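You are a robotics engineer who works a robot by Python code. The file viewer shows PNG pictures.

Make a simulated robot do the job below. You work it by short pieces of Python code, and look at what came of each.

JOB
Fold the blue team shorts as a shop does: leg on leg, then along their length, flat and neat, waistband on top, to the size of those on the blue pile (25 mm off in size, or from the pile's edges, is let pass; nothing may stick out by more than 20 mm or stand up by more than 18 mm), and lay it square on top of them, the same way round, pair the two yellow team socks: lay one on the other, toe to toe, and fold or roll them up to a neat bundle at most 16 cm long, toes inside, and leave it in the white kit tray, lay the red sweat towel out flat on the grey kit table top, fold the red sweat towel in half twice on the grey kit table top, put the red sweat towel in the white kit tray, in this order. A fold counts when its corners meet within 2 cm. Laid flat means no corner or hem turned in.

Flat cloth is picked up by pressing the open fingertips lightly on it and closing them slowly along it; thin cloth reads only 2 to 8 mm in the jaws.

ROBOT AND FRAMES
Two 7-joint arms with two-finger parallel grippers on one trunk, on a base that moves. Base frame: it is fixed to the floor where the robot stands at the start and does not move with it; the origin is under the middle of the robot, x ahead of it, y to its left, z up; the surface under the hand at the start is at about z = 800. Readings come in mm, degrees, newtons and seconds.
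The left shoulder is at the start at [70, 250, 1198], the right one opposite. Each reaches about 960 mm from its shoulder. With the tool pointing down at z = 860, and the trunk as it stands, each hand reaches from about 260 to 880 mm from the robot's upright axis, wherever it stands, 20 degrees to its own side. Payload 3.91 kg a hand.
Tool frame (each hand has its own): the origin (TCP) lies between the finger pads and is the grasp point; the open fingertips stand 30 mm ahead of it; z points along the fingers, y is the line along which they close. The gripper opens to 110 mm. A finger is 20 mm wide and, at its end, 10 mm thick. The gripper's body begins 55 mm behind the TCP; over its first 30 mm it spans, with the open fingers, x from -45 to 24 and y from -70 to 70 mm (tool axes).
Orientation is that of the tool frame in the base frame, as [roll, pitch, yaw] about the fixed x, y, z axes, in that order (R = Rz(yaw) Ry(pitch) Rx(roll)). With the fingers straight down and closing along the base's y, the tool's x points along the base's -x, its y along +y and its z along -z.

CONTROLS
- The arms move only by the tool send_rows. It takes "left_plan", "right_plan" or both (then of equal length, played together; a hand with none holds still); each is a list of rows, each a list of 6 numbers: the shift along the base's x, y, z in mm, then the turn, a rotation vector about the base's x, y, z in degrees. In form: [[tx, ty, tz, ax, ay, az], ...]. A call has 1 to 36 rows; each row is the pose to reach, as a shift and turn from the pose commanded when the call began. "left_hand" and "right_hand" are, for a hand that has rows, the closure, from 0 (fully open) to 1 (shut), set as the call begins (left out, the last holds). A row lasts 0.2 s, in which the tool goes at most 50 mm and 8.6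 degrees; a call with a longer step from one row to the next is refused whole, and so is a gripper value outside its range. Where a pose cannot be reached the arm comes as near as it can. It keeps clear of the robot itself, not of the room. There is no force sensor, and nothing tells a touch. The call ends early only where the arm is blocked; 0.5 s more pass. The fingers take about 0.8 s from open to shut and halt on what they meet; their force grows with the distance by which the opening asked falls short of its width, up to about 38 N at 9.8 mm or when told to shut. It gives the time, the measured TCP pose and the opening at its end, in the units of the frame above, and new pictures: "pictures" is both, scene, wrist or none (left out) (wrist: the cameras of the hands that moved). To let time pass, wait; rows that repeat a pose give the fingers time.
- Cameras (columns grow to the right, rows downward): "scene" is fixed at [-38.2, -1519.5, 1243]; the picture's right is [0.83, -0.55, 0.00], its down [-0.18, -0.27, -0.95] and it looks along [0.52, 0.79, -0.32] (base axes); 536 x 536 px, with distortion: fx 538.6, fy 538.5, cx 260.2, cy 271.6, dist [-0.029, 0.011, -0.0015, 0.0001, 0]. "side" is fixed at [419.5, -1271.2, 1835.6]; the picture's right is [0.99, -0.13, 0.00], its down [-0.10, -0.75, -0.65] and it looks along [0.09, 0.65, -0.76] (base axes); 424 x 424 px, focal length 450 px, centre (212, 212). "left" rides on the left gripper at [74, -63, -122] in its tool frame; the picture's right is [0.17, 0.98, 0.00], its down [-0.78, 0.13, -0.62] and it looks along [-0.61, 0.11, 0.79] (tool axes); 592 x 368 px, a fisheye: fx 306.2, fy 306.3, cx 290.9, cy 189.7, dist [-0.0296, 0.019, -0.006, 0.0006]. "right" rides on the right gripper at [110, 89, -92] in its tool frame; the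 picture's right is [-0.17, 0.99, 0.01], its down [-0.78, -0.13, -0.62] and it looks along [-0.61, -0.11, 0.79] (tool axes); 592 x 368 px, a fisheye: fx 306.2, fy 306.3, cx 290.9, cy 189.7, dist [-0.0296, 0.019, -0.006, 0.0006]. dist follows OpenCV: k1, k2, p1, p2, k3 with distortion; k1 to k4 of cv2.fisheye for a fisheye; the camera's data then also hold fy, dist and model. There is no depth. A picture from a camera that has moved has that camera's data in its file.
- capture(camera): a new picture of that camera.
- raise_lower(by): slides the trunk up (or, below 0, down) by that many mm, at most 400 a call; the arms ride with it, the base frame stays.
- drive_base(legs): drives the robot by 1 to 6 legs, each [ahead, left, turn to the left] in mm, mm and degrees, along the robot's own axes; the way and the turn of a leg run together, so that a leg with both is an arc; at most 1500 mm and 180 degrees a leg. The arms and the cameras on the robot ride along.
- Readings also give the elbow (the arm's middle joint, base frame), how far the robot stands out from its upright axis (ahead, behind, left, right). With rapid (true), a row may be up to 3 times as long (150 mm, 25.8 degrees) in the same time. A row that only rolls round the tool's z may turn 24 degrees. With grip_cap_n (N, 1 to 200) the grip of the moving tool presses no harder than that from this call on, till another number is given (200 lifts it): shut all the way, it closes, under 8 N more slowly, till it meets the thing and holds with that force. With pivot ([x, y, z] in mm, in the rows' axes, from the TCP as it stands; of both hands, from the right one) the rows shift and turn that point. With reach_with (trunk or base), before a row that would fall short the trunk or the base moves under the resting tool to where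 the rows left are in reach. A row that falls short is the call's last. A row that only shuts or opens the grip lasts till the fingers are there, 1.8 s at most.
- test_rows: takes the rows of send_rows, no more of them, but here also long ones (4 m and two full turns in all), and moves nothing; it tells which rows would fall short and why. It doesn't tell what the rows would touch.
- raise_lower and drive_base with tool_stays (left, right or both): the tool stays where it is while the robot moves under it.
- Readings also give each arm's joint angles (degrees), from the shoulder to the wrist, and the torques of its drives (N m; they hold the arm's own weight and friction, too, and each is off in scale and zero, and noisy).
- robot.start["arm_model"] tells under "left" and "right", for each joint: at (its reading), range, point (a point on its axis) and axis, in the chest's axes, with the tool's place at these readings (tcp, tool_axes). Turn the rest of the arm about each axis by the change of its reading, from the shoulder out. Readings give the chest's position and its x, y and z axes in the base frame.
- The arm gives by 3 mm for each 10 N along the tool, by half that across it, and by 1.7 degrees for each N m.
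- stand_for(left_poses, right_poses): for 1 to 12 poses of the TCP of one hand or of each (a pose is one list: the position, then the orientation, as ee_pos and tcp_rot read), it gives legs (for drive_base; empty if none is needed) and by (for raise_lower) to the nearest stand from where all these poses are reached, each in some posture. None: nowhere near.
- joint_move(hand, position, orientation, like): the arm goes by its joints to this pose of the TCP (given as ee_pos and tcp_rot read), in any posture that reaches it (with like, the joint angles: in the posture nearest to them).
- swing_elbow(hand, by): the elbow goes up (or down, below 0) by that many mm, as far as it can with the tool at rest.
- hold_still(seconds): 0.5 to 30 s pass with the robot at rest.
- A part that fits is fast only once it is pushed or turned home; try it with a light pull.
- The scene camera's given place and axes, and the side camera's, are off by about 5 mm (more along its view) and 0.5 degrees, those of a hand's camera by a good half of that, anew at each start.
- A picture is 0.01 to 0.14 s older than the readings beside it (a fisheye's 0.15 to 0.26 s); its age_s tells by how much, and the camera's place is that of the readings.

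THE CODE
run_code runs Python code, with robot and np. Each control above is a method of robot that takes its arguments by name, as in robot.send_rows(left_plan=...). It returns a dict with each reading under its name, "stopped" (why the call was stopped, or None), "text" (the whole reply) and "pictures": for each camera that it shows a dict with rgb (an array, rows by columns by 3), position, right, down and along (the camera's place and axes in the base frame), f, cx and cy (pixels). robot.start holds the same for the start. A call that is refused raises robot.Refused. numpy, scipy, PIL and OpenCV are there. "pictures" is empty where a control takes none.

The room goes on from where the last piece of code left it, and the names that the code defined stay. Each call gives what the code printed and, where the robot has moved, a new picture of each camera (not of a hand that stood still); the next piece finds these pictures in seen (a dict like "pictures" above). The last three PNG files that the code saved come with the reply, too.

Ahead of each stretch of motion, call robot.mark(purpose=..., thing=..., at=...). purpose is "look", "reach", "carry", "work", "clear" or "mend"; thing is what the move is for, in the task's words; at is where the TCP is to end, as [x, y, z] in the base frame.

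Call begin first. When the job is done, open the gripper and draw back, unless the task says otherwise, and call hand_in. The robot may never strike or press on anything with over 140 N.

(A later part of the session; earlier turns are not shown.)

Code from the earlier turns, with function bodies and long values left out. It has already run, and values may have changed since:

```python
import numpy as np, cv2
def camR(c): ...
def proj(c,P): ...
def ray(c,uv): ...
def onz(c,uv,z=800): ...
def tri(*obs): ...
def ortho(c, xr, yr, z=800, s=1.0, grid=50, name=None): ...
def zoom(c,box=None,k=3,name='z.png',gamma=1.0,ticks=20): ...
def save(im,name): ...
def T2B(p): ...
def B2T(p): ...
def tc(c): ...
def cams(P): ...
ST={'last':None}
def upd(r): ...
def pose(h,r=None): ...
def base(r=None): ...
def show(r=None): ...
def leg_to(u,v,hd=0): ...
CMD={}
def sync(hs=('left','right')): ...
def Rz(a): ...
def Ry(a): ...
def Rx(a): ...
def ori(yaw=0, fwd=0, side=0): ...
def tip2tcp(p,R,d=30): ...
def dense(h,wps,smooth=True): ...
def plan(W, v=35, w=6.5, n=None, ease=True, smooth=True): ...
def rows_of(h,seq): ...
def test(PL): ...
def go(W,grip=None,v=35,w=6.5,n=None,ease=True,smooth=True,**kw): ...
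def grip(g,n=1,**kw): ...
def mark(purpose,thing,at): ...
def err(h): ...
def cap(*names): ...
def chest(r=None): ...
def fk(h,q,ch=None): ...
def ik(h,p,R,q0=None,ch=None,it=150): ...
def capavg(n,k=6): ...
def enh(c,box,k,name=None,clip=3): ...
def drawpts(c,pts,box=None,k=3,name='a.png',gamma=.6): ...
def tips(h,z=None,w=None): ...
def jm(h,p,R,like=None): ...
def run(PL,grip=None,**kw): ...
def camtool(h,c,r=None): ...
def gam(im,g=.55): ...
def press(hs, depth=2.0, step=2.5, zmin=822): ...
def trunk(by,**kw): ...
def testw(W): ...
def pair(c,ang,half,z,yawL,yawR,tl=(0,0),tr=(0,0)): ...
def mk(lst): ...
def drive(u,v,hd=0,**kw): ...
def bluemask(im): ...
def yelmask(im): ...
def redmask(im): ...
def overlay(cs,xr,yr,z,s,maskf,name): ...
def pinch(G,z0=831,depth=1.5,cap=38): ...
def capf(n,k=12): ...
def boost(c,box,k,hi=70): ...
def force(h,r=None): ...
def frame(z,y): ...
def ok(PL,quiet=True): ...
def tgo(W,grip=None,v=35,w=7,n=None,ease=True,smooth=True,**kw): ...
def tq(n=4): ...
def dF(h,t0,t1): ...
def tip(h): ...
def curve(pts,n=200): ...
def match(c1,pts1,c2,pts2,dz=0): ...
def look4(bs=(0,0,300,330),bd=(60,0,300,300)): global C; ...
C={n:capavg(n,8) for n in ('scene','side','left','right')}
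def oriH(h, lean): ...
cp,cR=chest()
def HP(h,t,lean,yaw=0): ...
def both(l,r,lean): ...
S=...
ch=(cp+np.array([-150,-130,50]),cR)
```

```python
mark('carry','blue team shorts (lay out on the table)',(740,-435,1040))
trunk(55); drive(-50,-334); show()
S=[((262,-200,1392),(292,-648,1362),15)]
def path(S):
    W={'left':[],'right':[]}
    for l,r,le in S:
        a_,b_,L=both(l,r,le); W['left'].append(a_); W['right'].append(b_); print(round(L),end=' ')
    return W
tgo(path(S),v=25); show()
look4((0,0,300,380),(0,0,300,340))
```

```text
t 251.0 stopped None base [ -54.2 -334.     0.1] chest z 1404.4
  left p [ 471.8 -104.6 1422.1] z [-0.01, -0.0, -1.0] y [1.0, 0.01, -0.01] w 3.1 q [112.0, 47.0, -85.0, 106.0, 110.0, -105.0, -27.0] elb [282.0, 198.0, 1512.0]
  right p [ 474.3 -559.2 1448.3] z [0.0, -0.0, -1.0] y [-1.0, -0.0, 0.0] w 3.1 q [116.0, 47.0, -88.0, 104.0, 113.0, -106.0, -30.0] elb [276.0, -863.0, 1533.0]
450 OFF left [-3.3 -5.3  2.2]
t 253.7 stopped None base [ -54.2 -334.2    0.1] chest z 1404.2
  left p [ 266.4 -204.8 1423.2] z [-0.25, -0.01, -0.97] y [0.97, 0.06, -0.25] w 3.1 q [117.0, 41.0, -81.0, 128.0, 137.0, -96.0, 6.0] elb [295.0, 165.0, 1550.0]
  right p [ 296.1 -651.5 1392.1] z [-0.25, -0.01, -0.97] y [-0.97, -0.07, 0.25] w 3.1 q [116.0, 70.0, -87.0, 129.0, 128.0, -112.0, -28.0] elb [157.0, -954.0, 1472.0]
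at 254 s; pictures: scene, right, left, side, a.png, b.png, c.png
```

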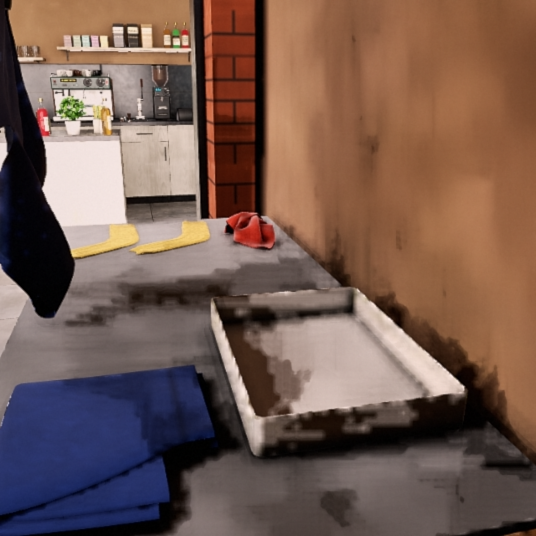

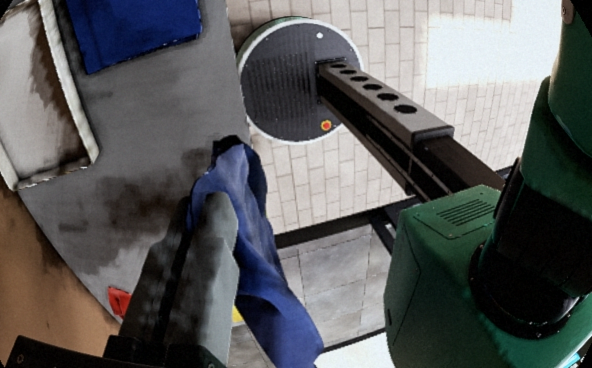

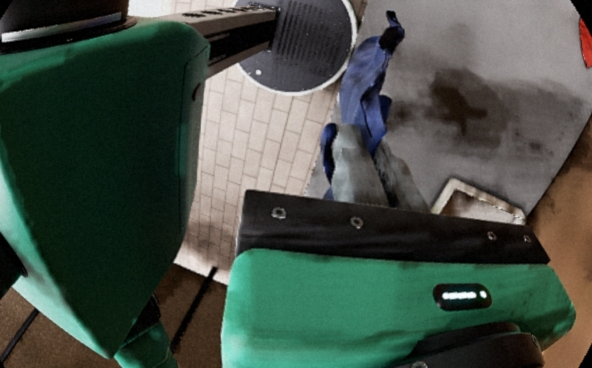

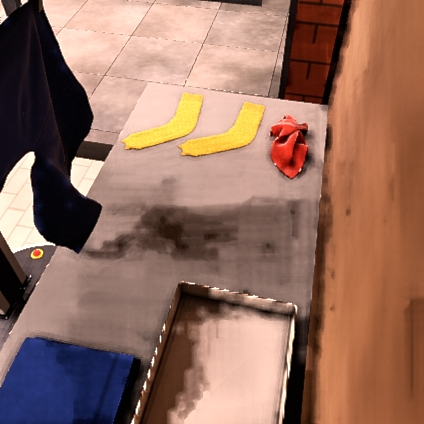

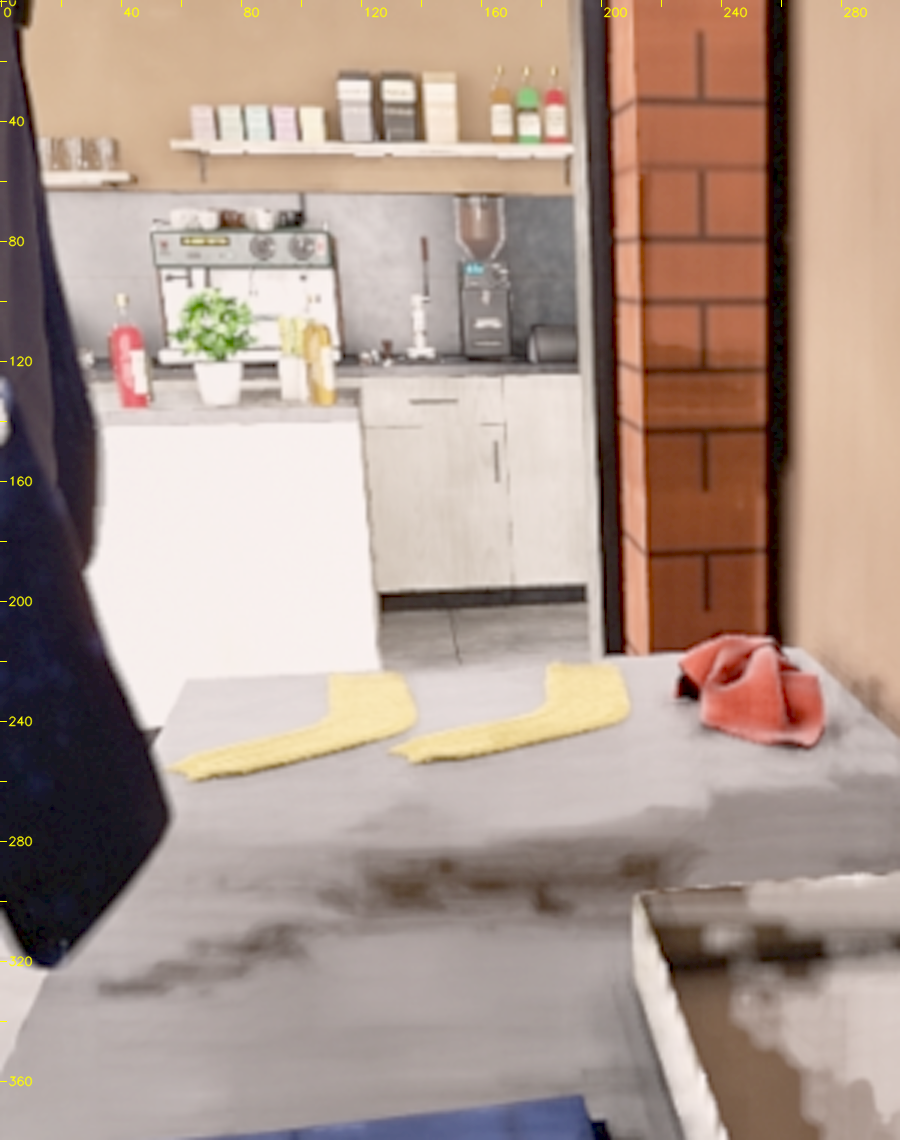

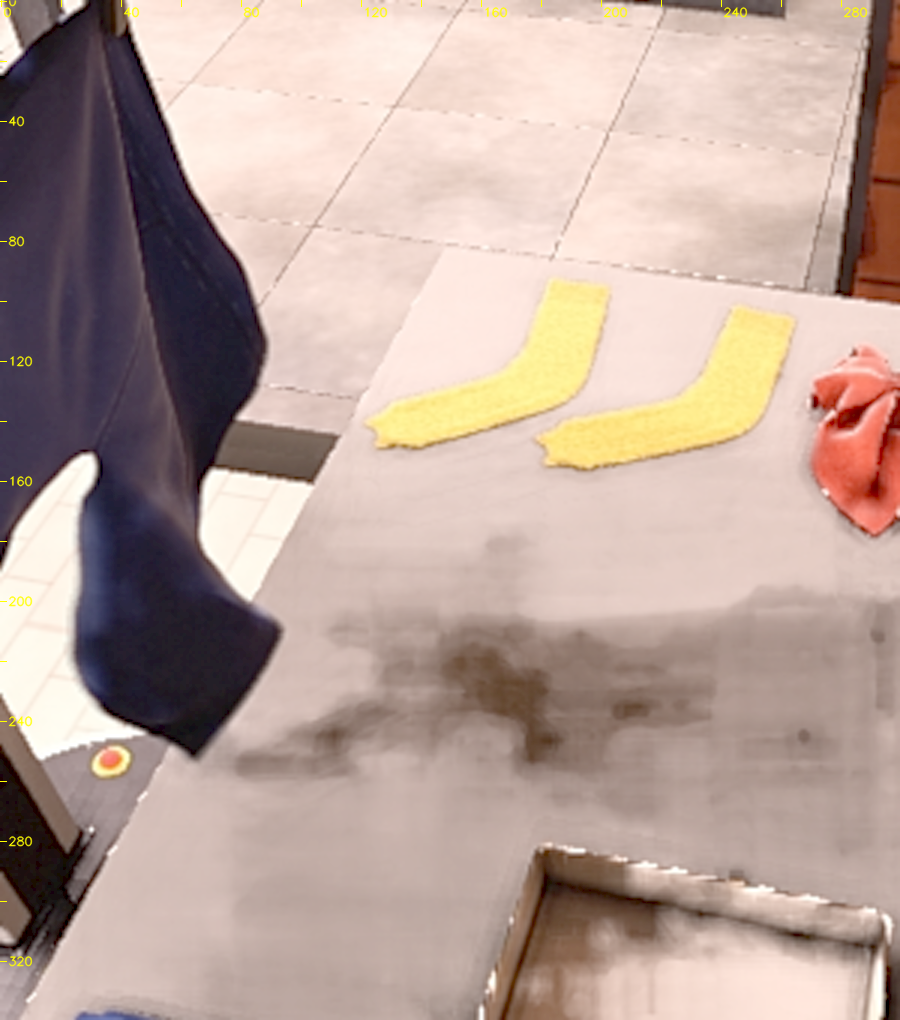

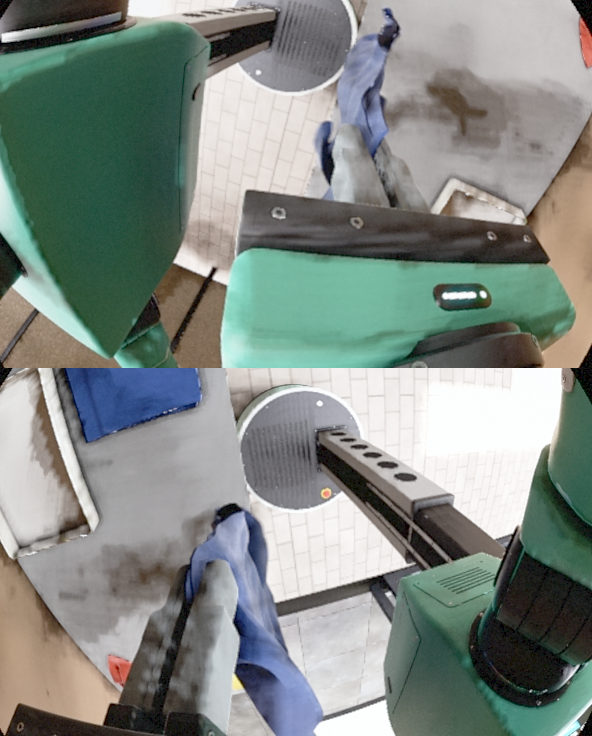

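```python
S=[((310,-178,1335),(345,-626,1312),18),((440,-118,1200),(490,-565,1200),22),((575,-58,1060),(635,-501,1090),22)]
mark('work','blue team shorts (lay out on the table)',(645,-501,1118))
tgo(path(S),v=32); show()
def lookT(u=(200,950),v=(-700,150),z=803):
    global C
    C={n:capavg(n,4) for n in ('scene','side','left','right')}
    zoom(C['scene'],(0,60,300,380),3,'a.png',0.5); zoom(C['side'],(40,60,340,340),3,'b.png',0.5)
    save(np.vstack([gam(C['left']['rgb'],0.5),gam(C['right']['rgb'],0.5)]),'c.png')
lookT()
```

```text
450 450 448 t 257.8 stopped None base [ -54.2 -334.2    0.1] chest z 1405.0
  left p [ 582.1  -59.6 1088.1] z [-0.37, -0.05, -0.93] y [0.92, 0.12, -0.37] w 3.1 q [83.0, 37.0, -99.0, 73.0, 103.0, -92.0, -48.0] elb [344.0, 143.0, 1361.0]
  right p [ 643.2 -502.  1117.9] z [-0.37, -0.05, -0.93] y [-0.92, -0.12, 0.37] w 3.1 q [86.0, 18.0, -101.0, 55.0, 104.0, -97.0, -62.0] elb [402.0, -692.0, 1374.0]
at 258 s; pictures: scene, right, left, side, a.png, b.png, c.png
```

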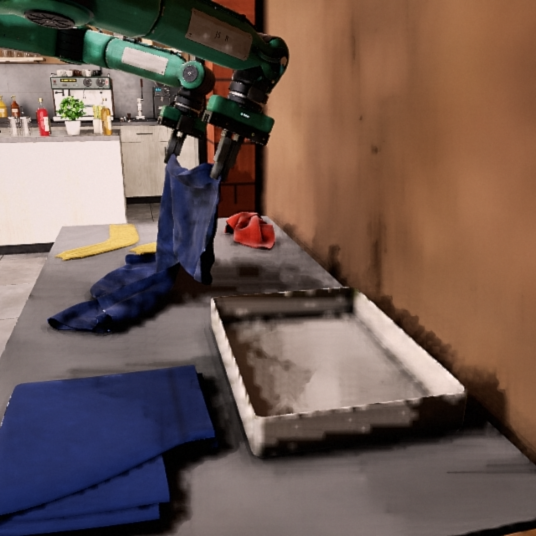

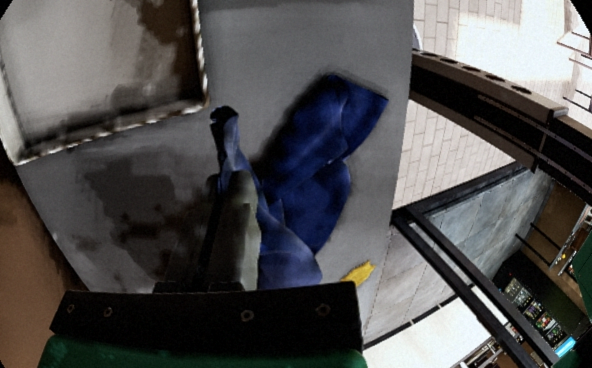

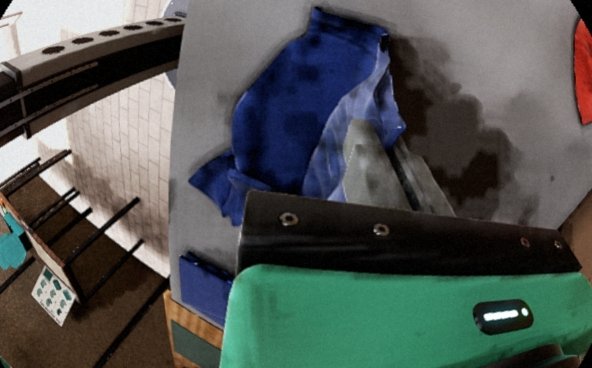

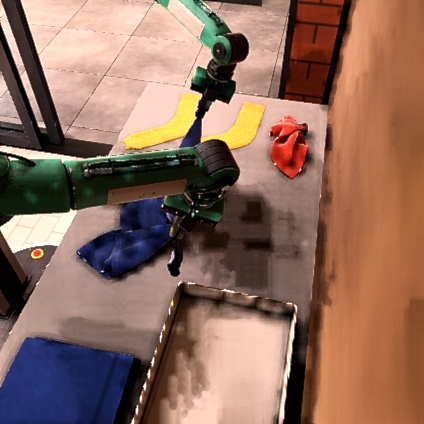

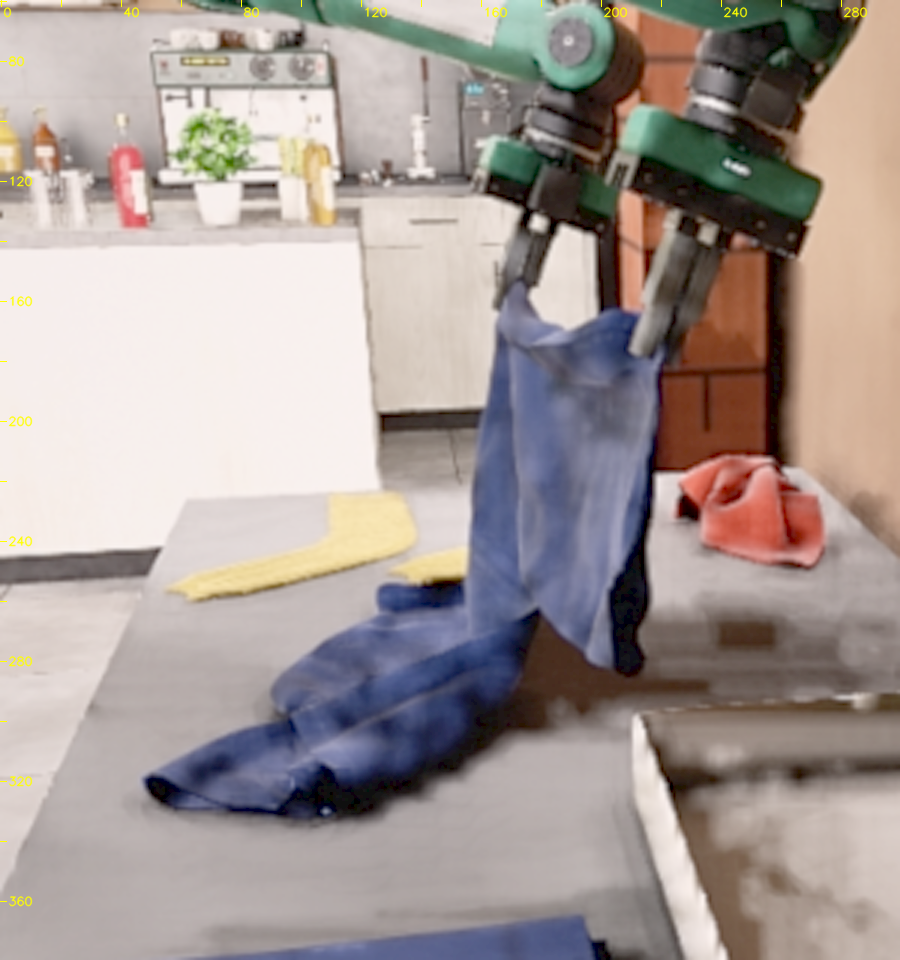

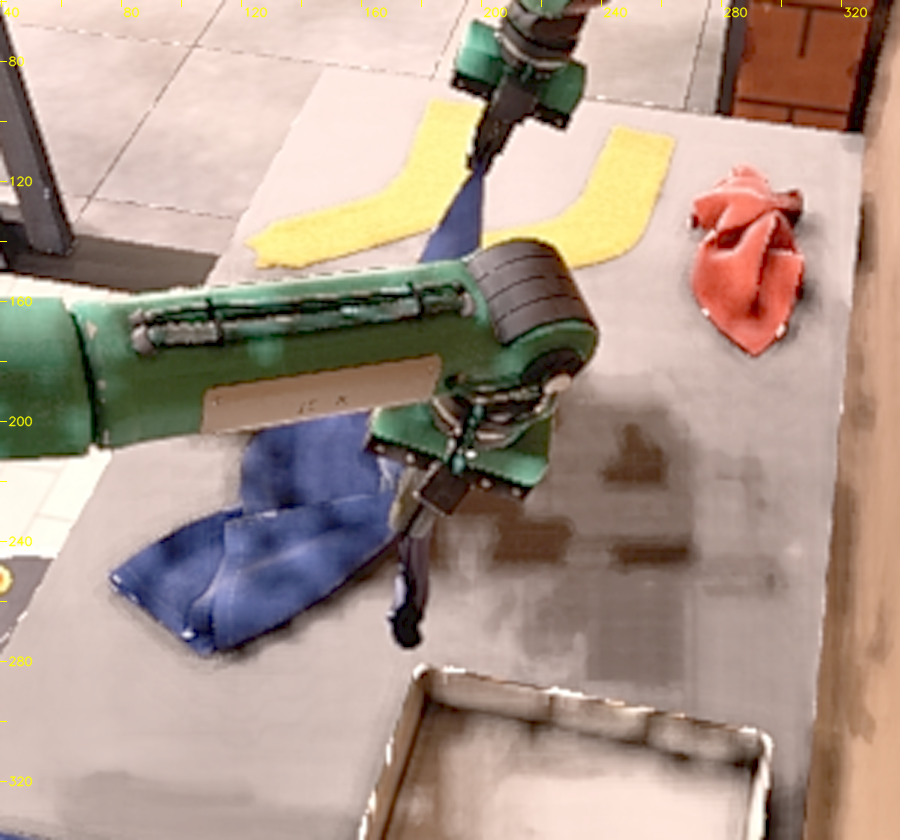

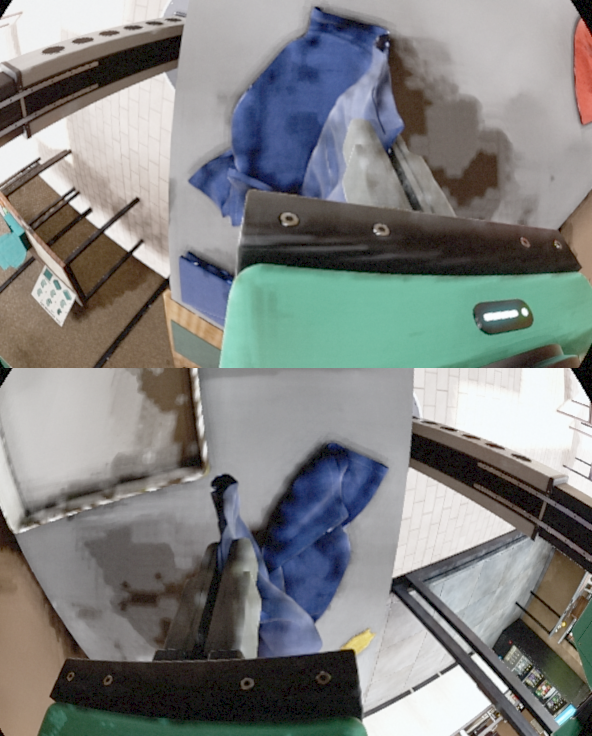

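```python
ims=[ortho(C[n],(220,760),(-560,80),803,1.0,50,None) for n in ('left','right')]
save(gam(np.hstack(ims),0.6),'a.png')
zoom(C['right'],(230,50,410,270),5,'b.png',0.45)
zoom(C['side'],(60,190,190,290),8,'c.png',0.45)
print(tri((C['scene'],(178,264)),(C['side'],(168,240))), tri((C['scene'],(209,284)),(C['side'],(175,275))))
```

```text
(array([ 567. , -386.7,  906.4]), [1.1, 1.1]) (array([ 613.9, -478.7,  893.2]), [2.2, 2.2])
at 258 s; pictures: a.png, b.png, c.png
```

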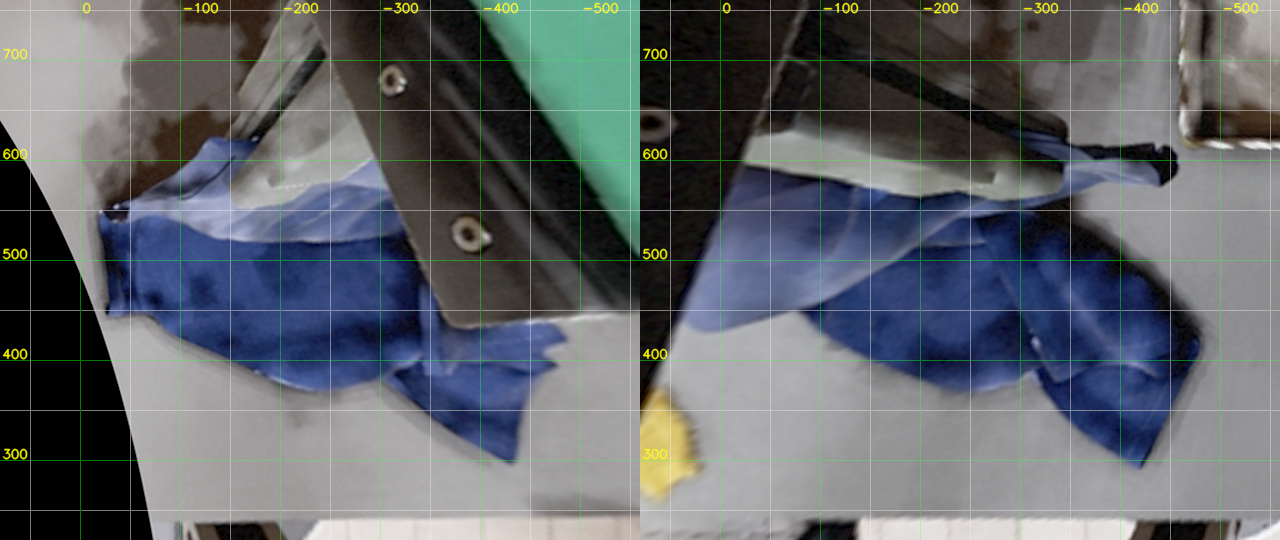

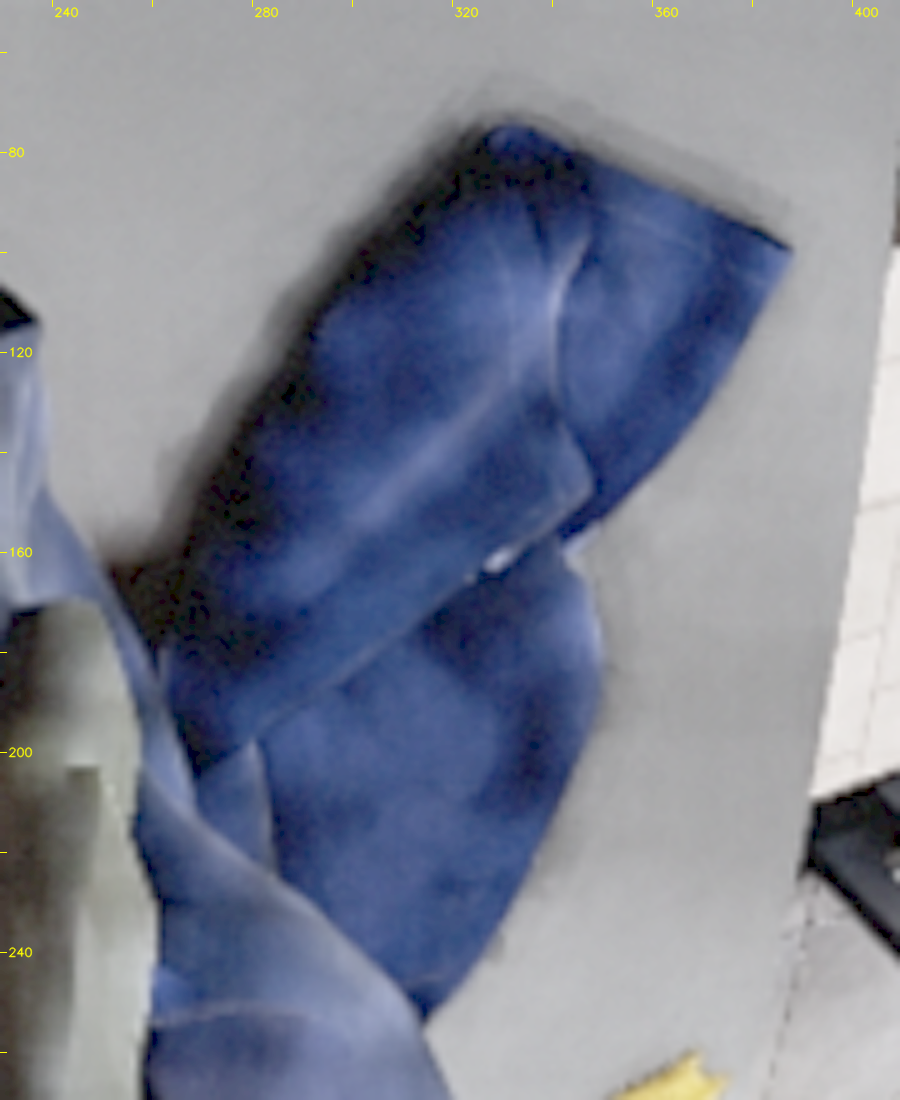

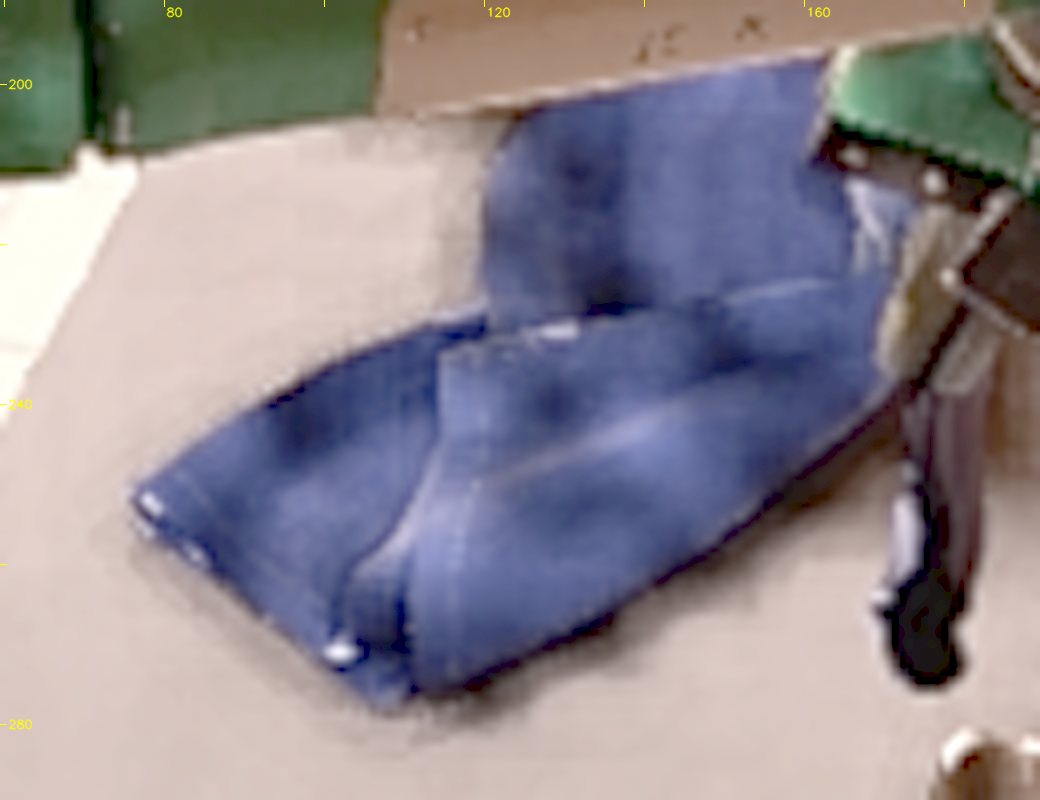

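```python
def path2(S):
    W={'left':[],'right':[]}
    for l,r,le,lr in S:
        a_,_,L=both(l,r,le); _,b_,_=both(l,r,lr); W['left'].append(a_); W['right'].append(b_); print(round(L),end=' ')
    return W
S=[((605,-12,1048),(662,-456,1082),20,18),((675,0,980),(730,-444,1020),20,12),((750,2,895),(800,-442,955),18,6),((797,2,824),(845,-440,900),15,0)]
ch=(cp+np.array([0,-36,1230-cp[2]]),cR); Wp=path2(S)
for h in Wp: print(h,[(lambda x:(x[0].round(0).tolist(),round(x[1],1)))(ik(h,*w,ch=ch)) for w in [CMD[h]]+Wp[h]])
```

```text
449 449 451 451 left [([103.0, 39.0, -103.0, 97.0, 119.0, -94.0, -26.0], np.float64(0.0)), ([102.0, 42.0, -104.0, 93.0, 116.0, -95.0, -33.0], np.float64(0.0)), ([94.0, 36.0, -103.0, 76.0, 110.0, -94.0, -44.0], np.float64(0.0)), ([83.0, 25.0, -98.0, 53.0, 102.0, -92.0, -56.0], np.float64(0.0)), ([75.0, 13.0, -89.0, 27.0, 91.0, -90.0, -70.0], np.float64(0.0))]
right [([110.0, 38.0, -111.0, 83.0, 119.0, -101.0, -56.0], np.float64(0.0)), ([107.0, 33.0, -108.0, 80.0, 116.0, -98.0, -53.0], np.float64(0.0)), ([98.0, 28.0, -103.0, 69.0, 106.0, -94.0, -58.0], np.float64(0.0)), ([88.0, 21.0, -96.0, 53.0, 95.0, -89.0, -65.0], np.float64(0.0)), ([81.0, 15.0, -89.0, 40.0, 85.0, -83.0, -71.0], np.float64(0.0))]
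at 258 s; pictures: none, as the robot has not moved
```

```python
mark('work','blue team shorts (lay out on the table)',(845,-440,930))
drive(50,-240,tool_stays='both'); trunk(-175,tool_stays='both'); show()
tgo(path2(S),v=28); show()
lookT()
```

```text
t 264.9 stopped None base [  52.3 -241.     0.2] chest z 1231.6
  left p [ 583.8  -58.3 1090.3] z [-0.37, -0.05, -0.93] y [0.92, 0.12, -0.37] w 3.1 q [96.0, 40.0, -92.0, 99.0, 115.0, -99.0, -22.0] elb [438.0, 257.0, 1264.0]
  right p [ 644.1 -501.7 1120. ] z [-0.37, -0.04, -0.93] y [-0.92, -0.13, 0.37] w 3.1 q [101.0, 42.0, -96.0, 87.0, 112.0, -108.0, -51.0] elb [431.0, -738.0, 1288.0]
449 449 451 451 t 269.1 stopped None base [  52.3 -241.     0.2] chest z 1229.7
  left p [801.4   2.2 854.9] z [-0.25, -0.03, -0.97] y [0.96, 0.1, -0.25] w 3.1 q [78.0, 17.0, -98.0, 36.0, 98.0, -87.0, -65.0] elb [502.0, 109.0, 1145.0]
  right p [ 842.4 -441.3  930.7] z [0.01, 0.0, -1.0] y [-0.99, -0.11, -0.01] w 3.1 q [86.0, 19.0, -100.0, 48.0, 95.0, -78.0, -68.0] elb [507.0, -599.0, 1197.0]
at 269 s; pictures: scene, right, left, side, a.png, b.png, c.png
```

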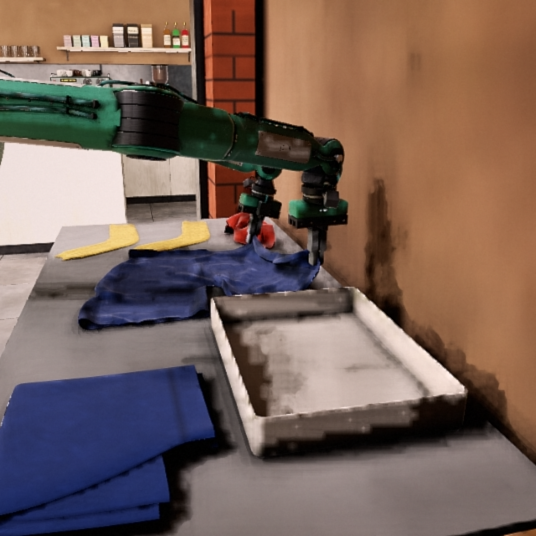

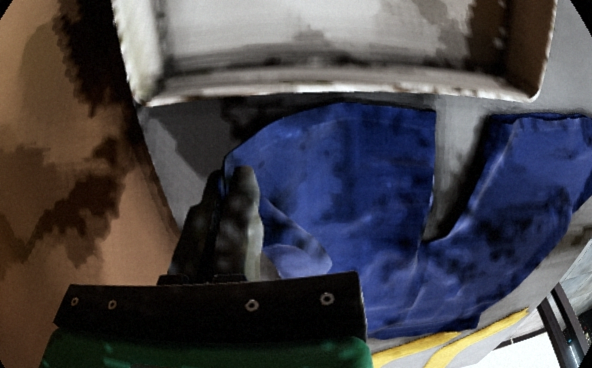

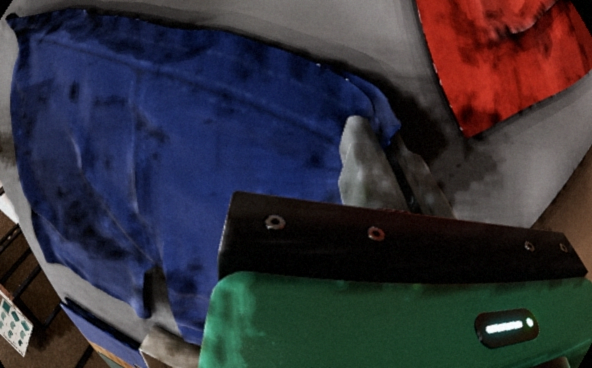

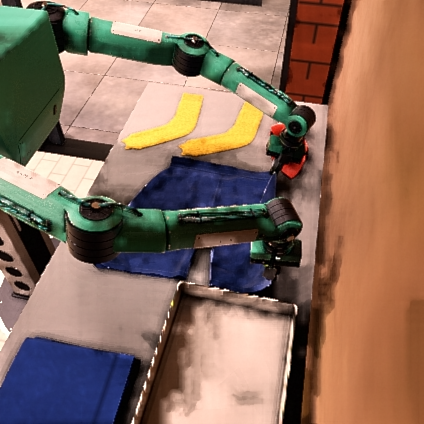

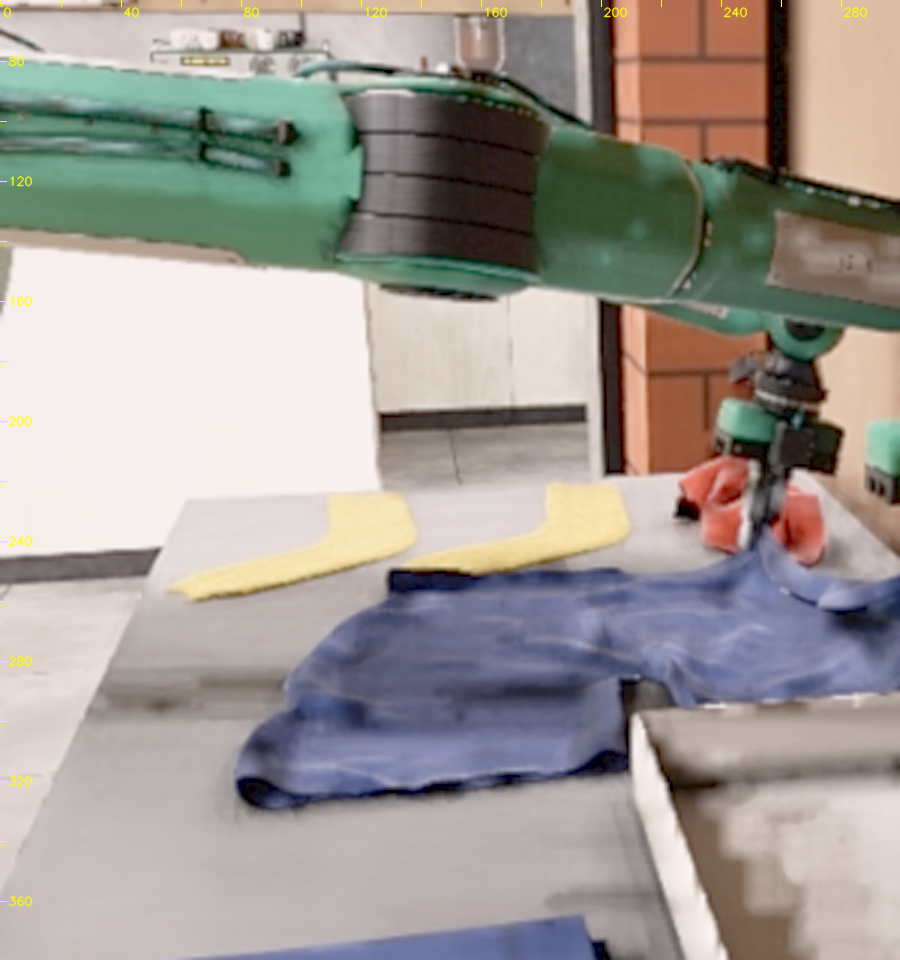

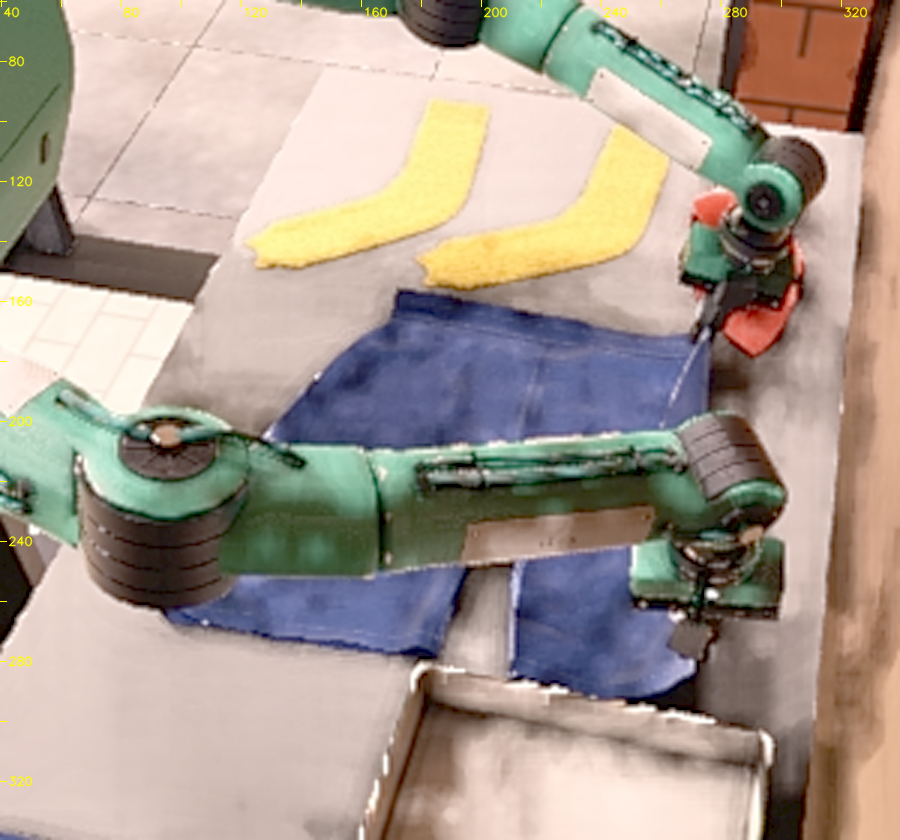

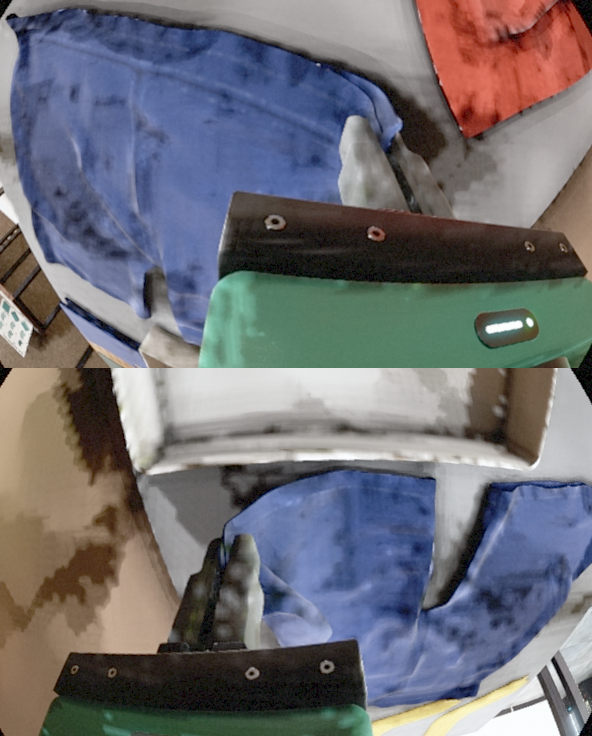

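```python
C={n:capavg(n,8) for n in ('scene','side','left','right')}
save(gam(ortho(C['side'],(280,930),(-520,100),804,1.5,50,None),0.55),'a.png')
save(gam(np.hstack([ortho(C[n],(280,930),(-520,100),804,1.1,50,None) for n in ('left','right')]),0.55),'b.png')
zoom(C['scene'],(60,200,340,350),4,'c.png',0.5)
```

```text
at 270 s; pictures: a.png, b.png, c.png
```

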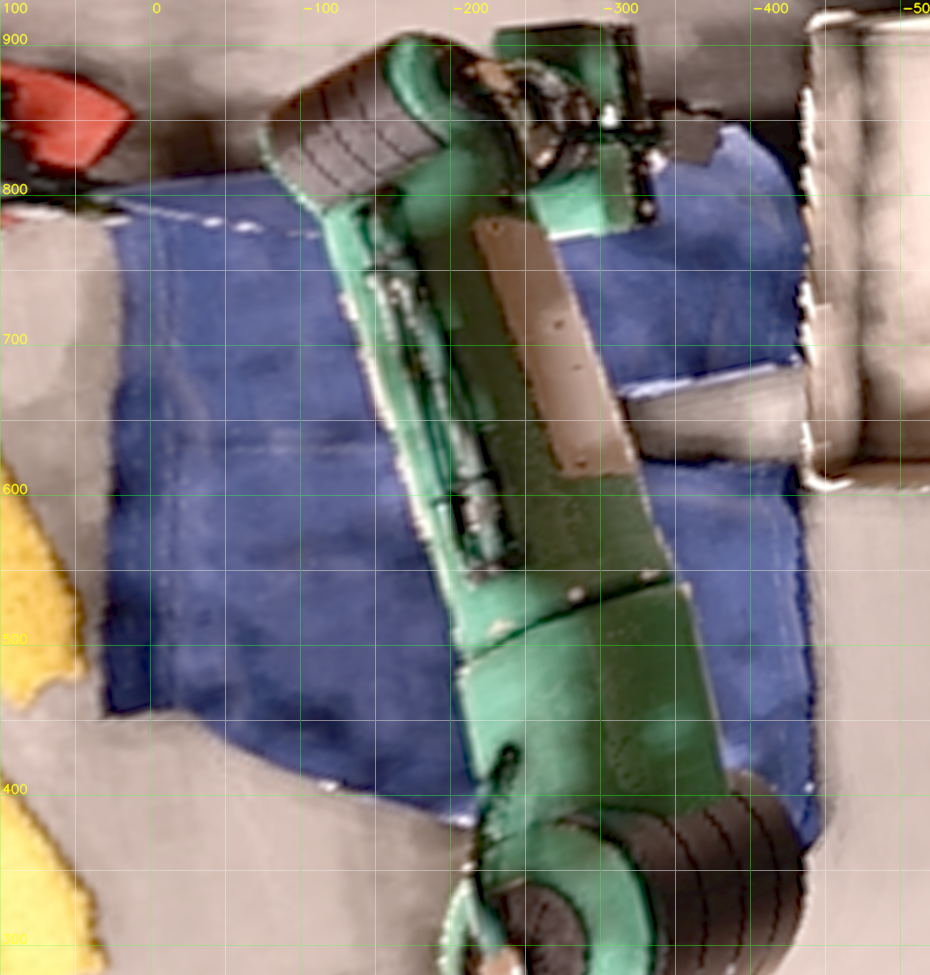

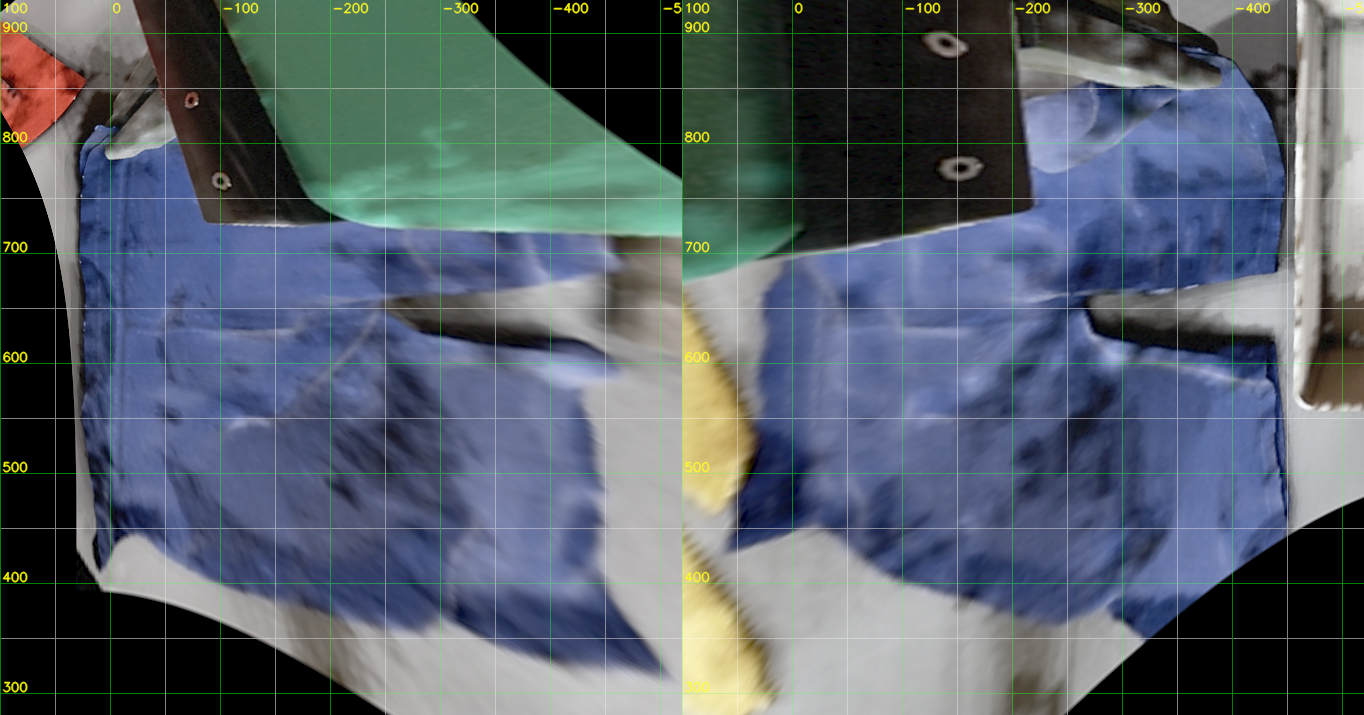

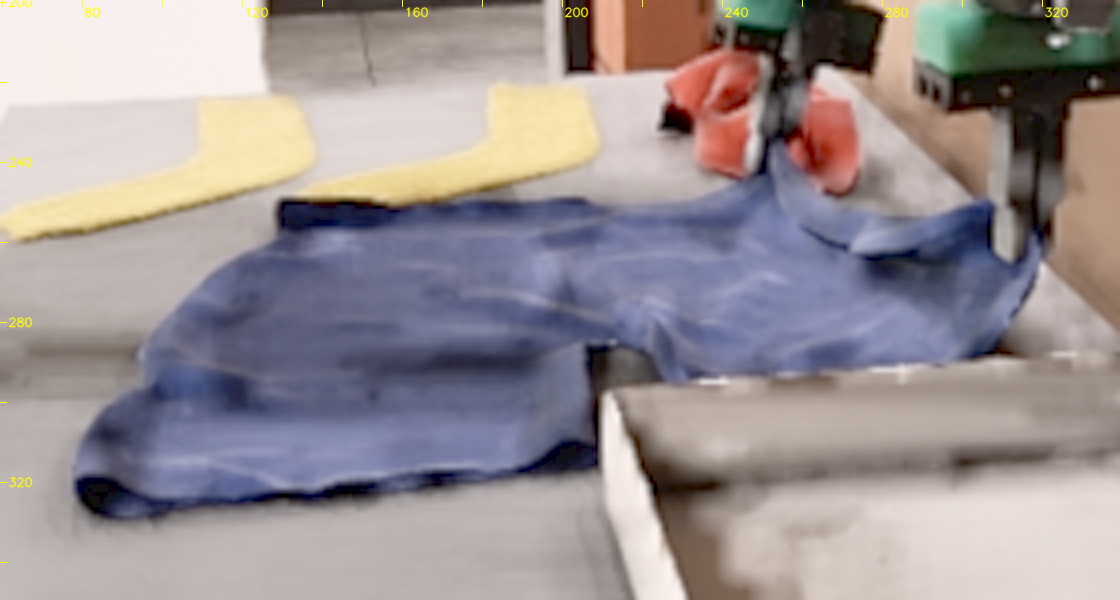

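```python
S=[((745,3,893),(783,-439,975),5,0),((636,4,945),(652,-438,1028),-12,-12),((535,5,915),(495,-437,972),-28,-28),((482,6,868),(412,-436,892),-38,-38)]
def path3(S,yaws=None):
    W={'left':[],'right':[]}
    for i,(l,r,le,lr) in enumerate(S):
        y=yaws[i]
        W['left'].append(HP('left',l,le,y)); W['right'].append(HP('right',r,lr,y)); print(round(np.linalg.norm(np.subtract(l,r))),end=' ')
    return W
Wp=path3(S,[4,0,-2,-3])
PL=plan(Wp,30,6.5); print(ok(PL))
Wq=path3(S+[((468,6,824),(390,-437,826),-40,-40)],[4,0,-2,-3,-3]); print(ok(plan(Wq,30,6.5)))
for h in Wq: print(h,[(lambda x:(x[0].round(0).tolist(),round(x[1],1)))(ik(h,*w)) for w in Wq[h]])
print(tri((C['scene'],(129.5,250)),(C['side'],(172.5,156.5))),tri((C['scene'],(129,258)),(C['side'],(171,167))))
print(onz(C['scene'],np.array([85,328.]),800+5))
```

```text
451 450 447 448 20 rows: right hand would fall short: row 16, 17, 18, 19, 20 (row 16: joint 4 at its end (1 is at the shoulder); short by 28.0 mm and 2.0 degrees; the last pose is in reach with the trunk moved by 100.0 mm; with reach_with the robot looks for a place from which the rows are in reach)
False
451 450 447 448 450 23 rows: right hand would fall short: row 16, 17, 18, 19, 20, 21, 22, 23 (row 16: joint 4 at its end (1 is at the shoulder); short by 15.0 mm and 1.0 degrees; the last pose is in reach with the trunk moved by 50.0 mm; with reach_with the robot looks for a place from which the rows are in reach)
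False
left [([82.0, 33.0, -94.0, 71.0, 90.0, -83.0, -48.0], np.float64(0.0)), ([83.0, 51.0, -92.0, 111.0, 73.0, -79.0, -28.0], np.float64(0.0)), ([68.0, 62.0, -89.0, 136.0, 42.0, -77.0, -13.0], np.float64(0.0)), ([47.0, 65.0, -87.0, 142.0, 12.0, -76.0, -7.0], np.float64(0.0)), ([37.0, 64.0, -86.0, 139.0, 0.0, -73.0, -4.0], np.float64(0.0))]
right [([90.0, 29.0, -95.0, 68.0, 92.0, -85.0, -54.0], np.float64(0.0)), ([96.0, 46.0, -96.0, 109.0, 83.0, -82.0, -26.0], np.float64(0.0)), ([85.0, 55.0, -99.0, 144.0, 49.0, -86.0, 4.0], np.float64(0.0)), ([45.0, 55.0, -93.0, 144.0, 5.0, -99.0, 5.0], np.float64(54.4)), ([20.0, 54.0, -82.0, 144.0, -14.0, -91.0, -2.0], np.float64(6.5))]
(array([465.1,  -3.5, 833.7]), [0.5, 0.5]) (array([465.7, -36.7, 819.8]), [2.8, 2.8])
[[ 377.1 -434.   805. ]]
at 270 s; pictures: scene, side
```

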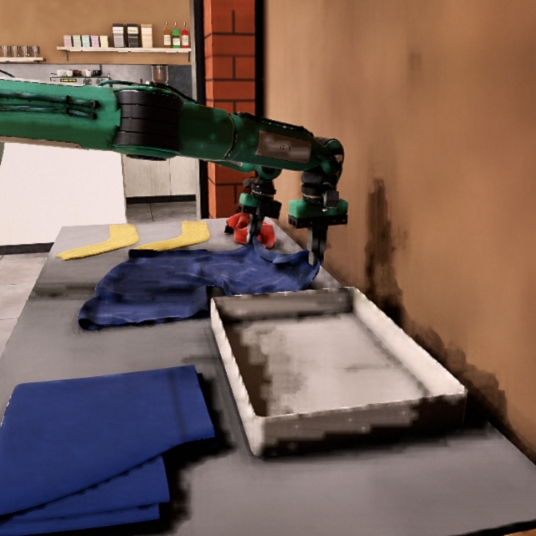

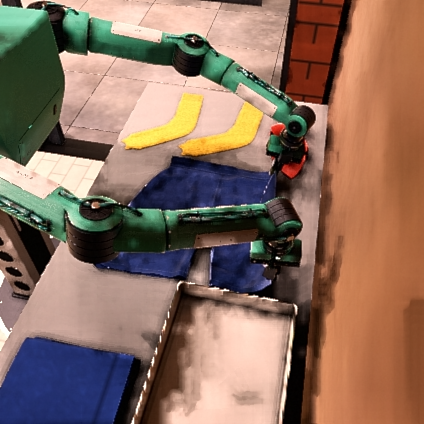

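```python
mark('work','blue team shorts (fold leg on leg)',(375,-448,850))
S1=[((745,1,893),(783,-441,975),5,0),((636,-2,945),(652,-444,1028),-12,-12)]
tgo(path3(S1,[4,0]),v=32)
trunk(140,tool_stays='both')
S2=[((538,-4,915),(497,-446,972),-28,-28),((488,-6,866),(415,-448,890),-38,-38)]
tgo(path3(S2,[-2,-3]),v=30); show()
lookT()
```

```text
451 450 448 449 t 278.5 stopped None base [  52.3 -241.     0.2] chest z 1368.2
  left p [466.1  -6.3 891.5] z [0.62, -0.03, -0.78] y [0.78, -0.04, 0.62] w 3.1 q [55.0, 54.0, -114.0, 124.0, -4.0, -67.0, 13.0] elb [321.0, 325.0, 1218.0]
  right p [ 393.3 -448.6  915.3] z [0.62, -0.03, -0.78] y [-0.78, 0.03, -0.62] w 3.1 q [58.0, 48.0, -126.0, 134.0, -8.0, -85.0, 26.0] elb [355.0, -775.0, 1210.0]
at 279 s; pictures: scene, right, left, side, a.png, b.png, c.png
```

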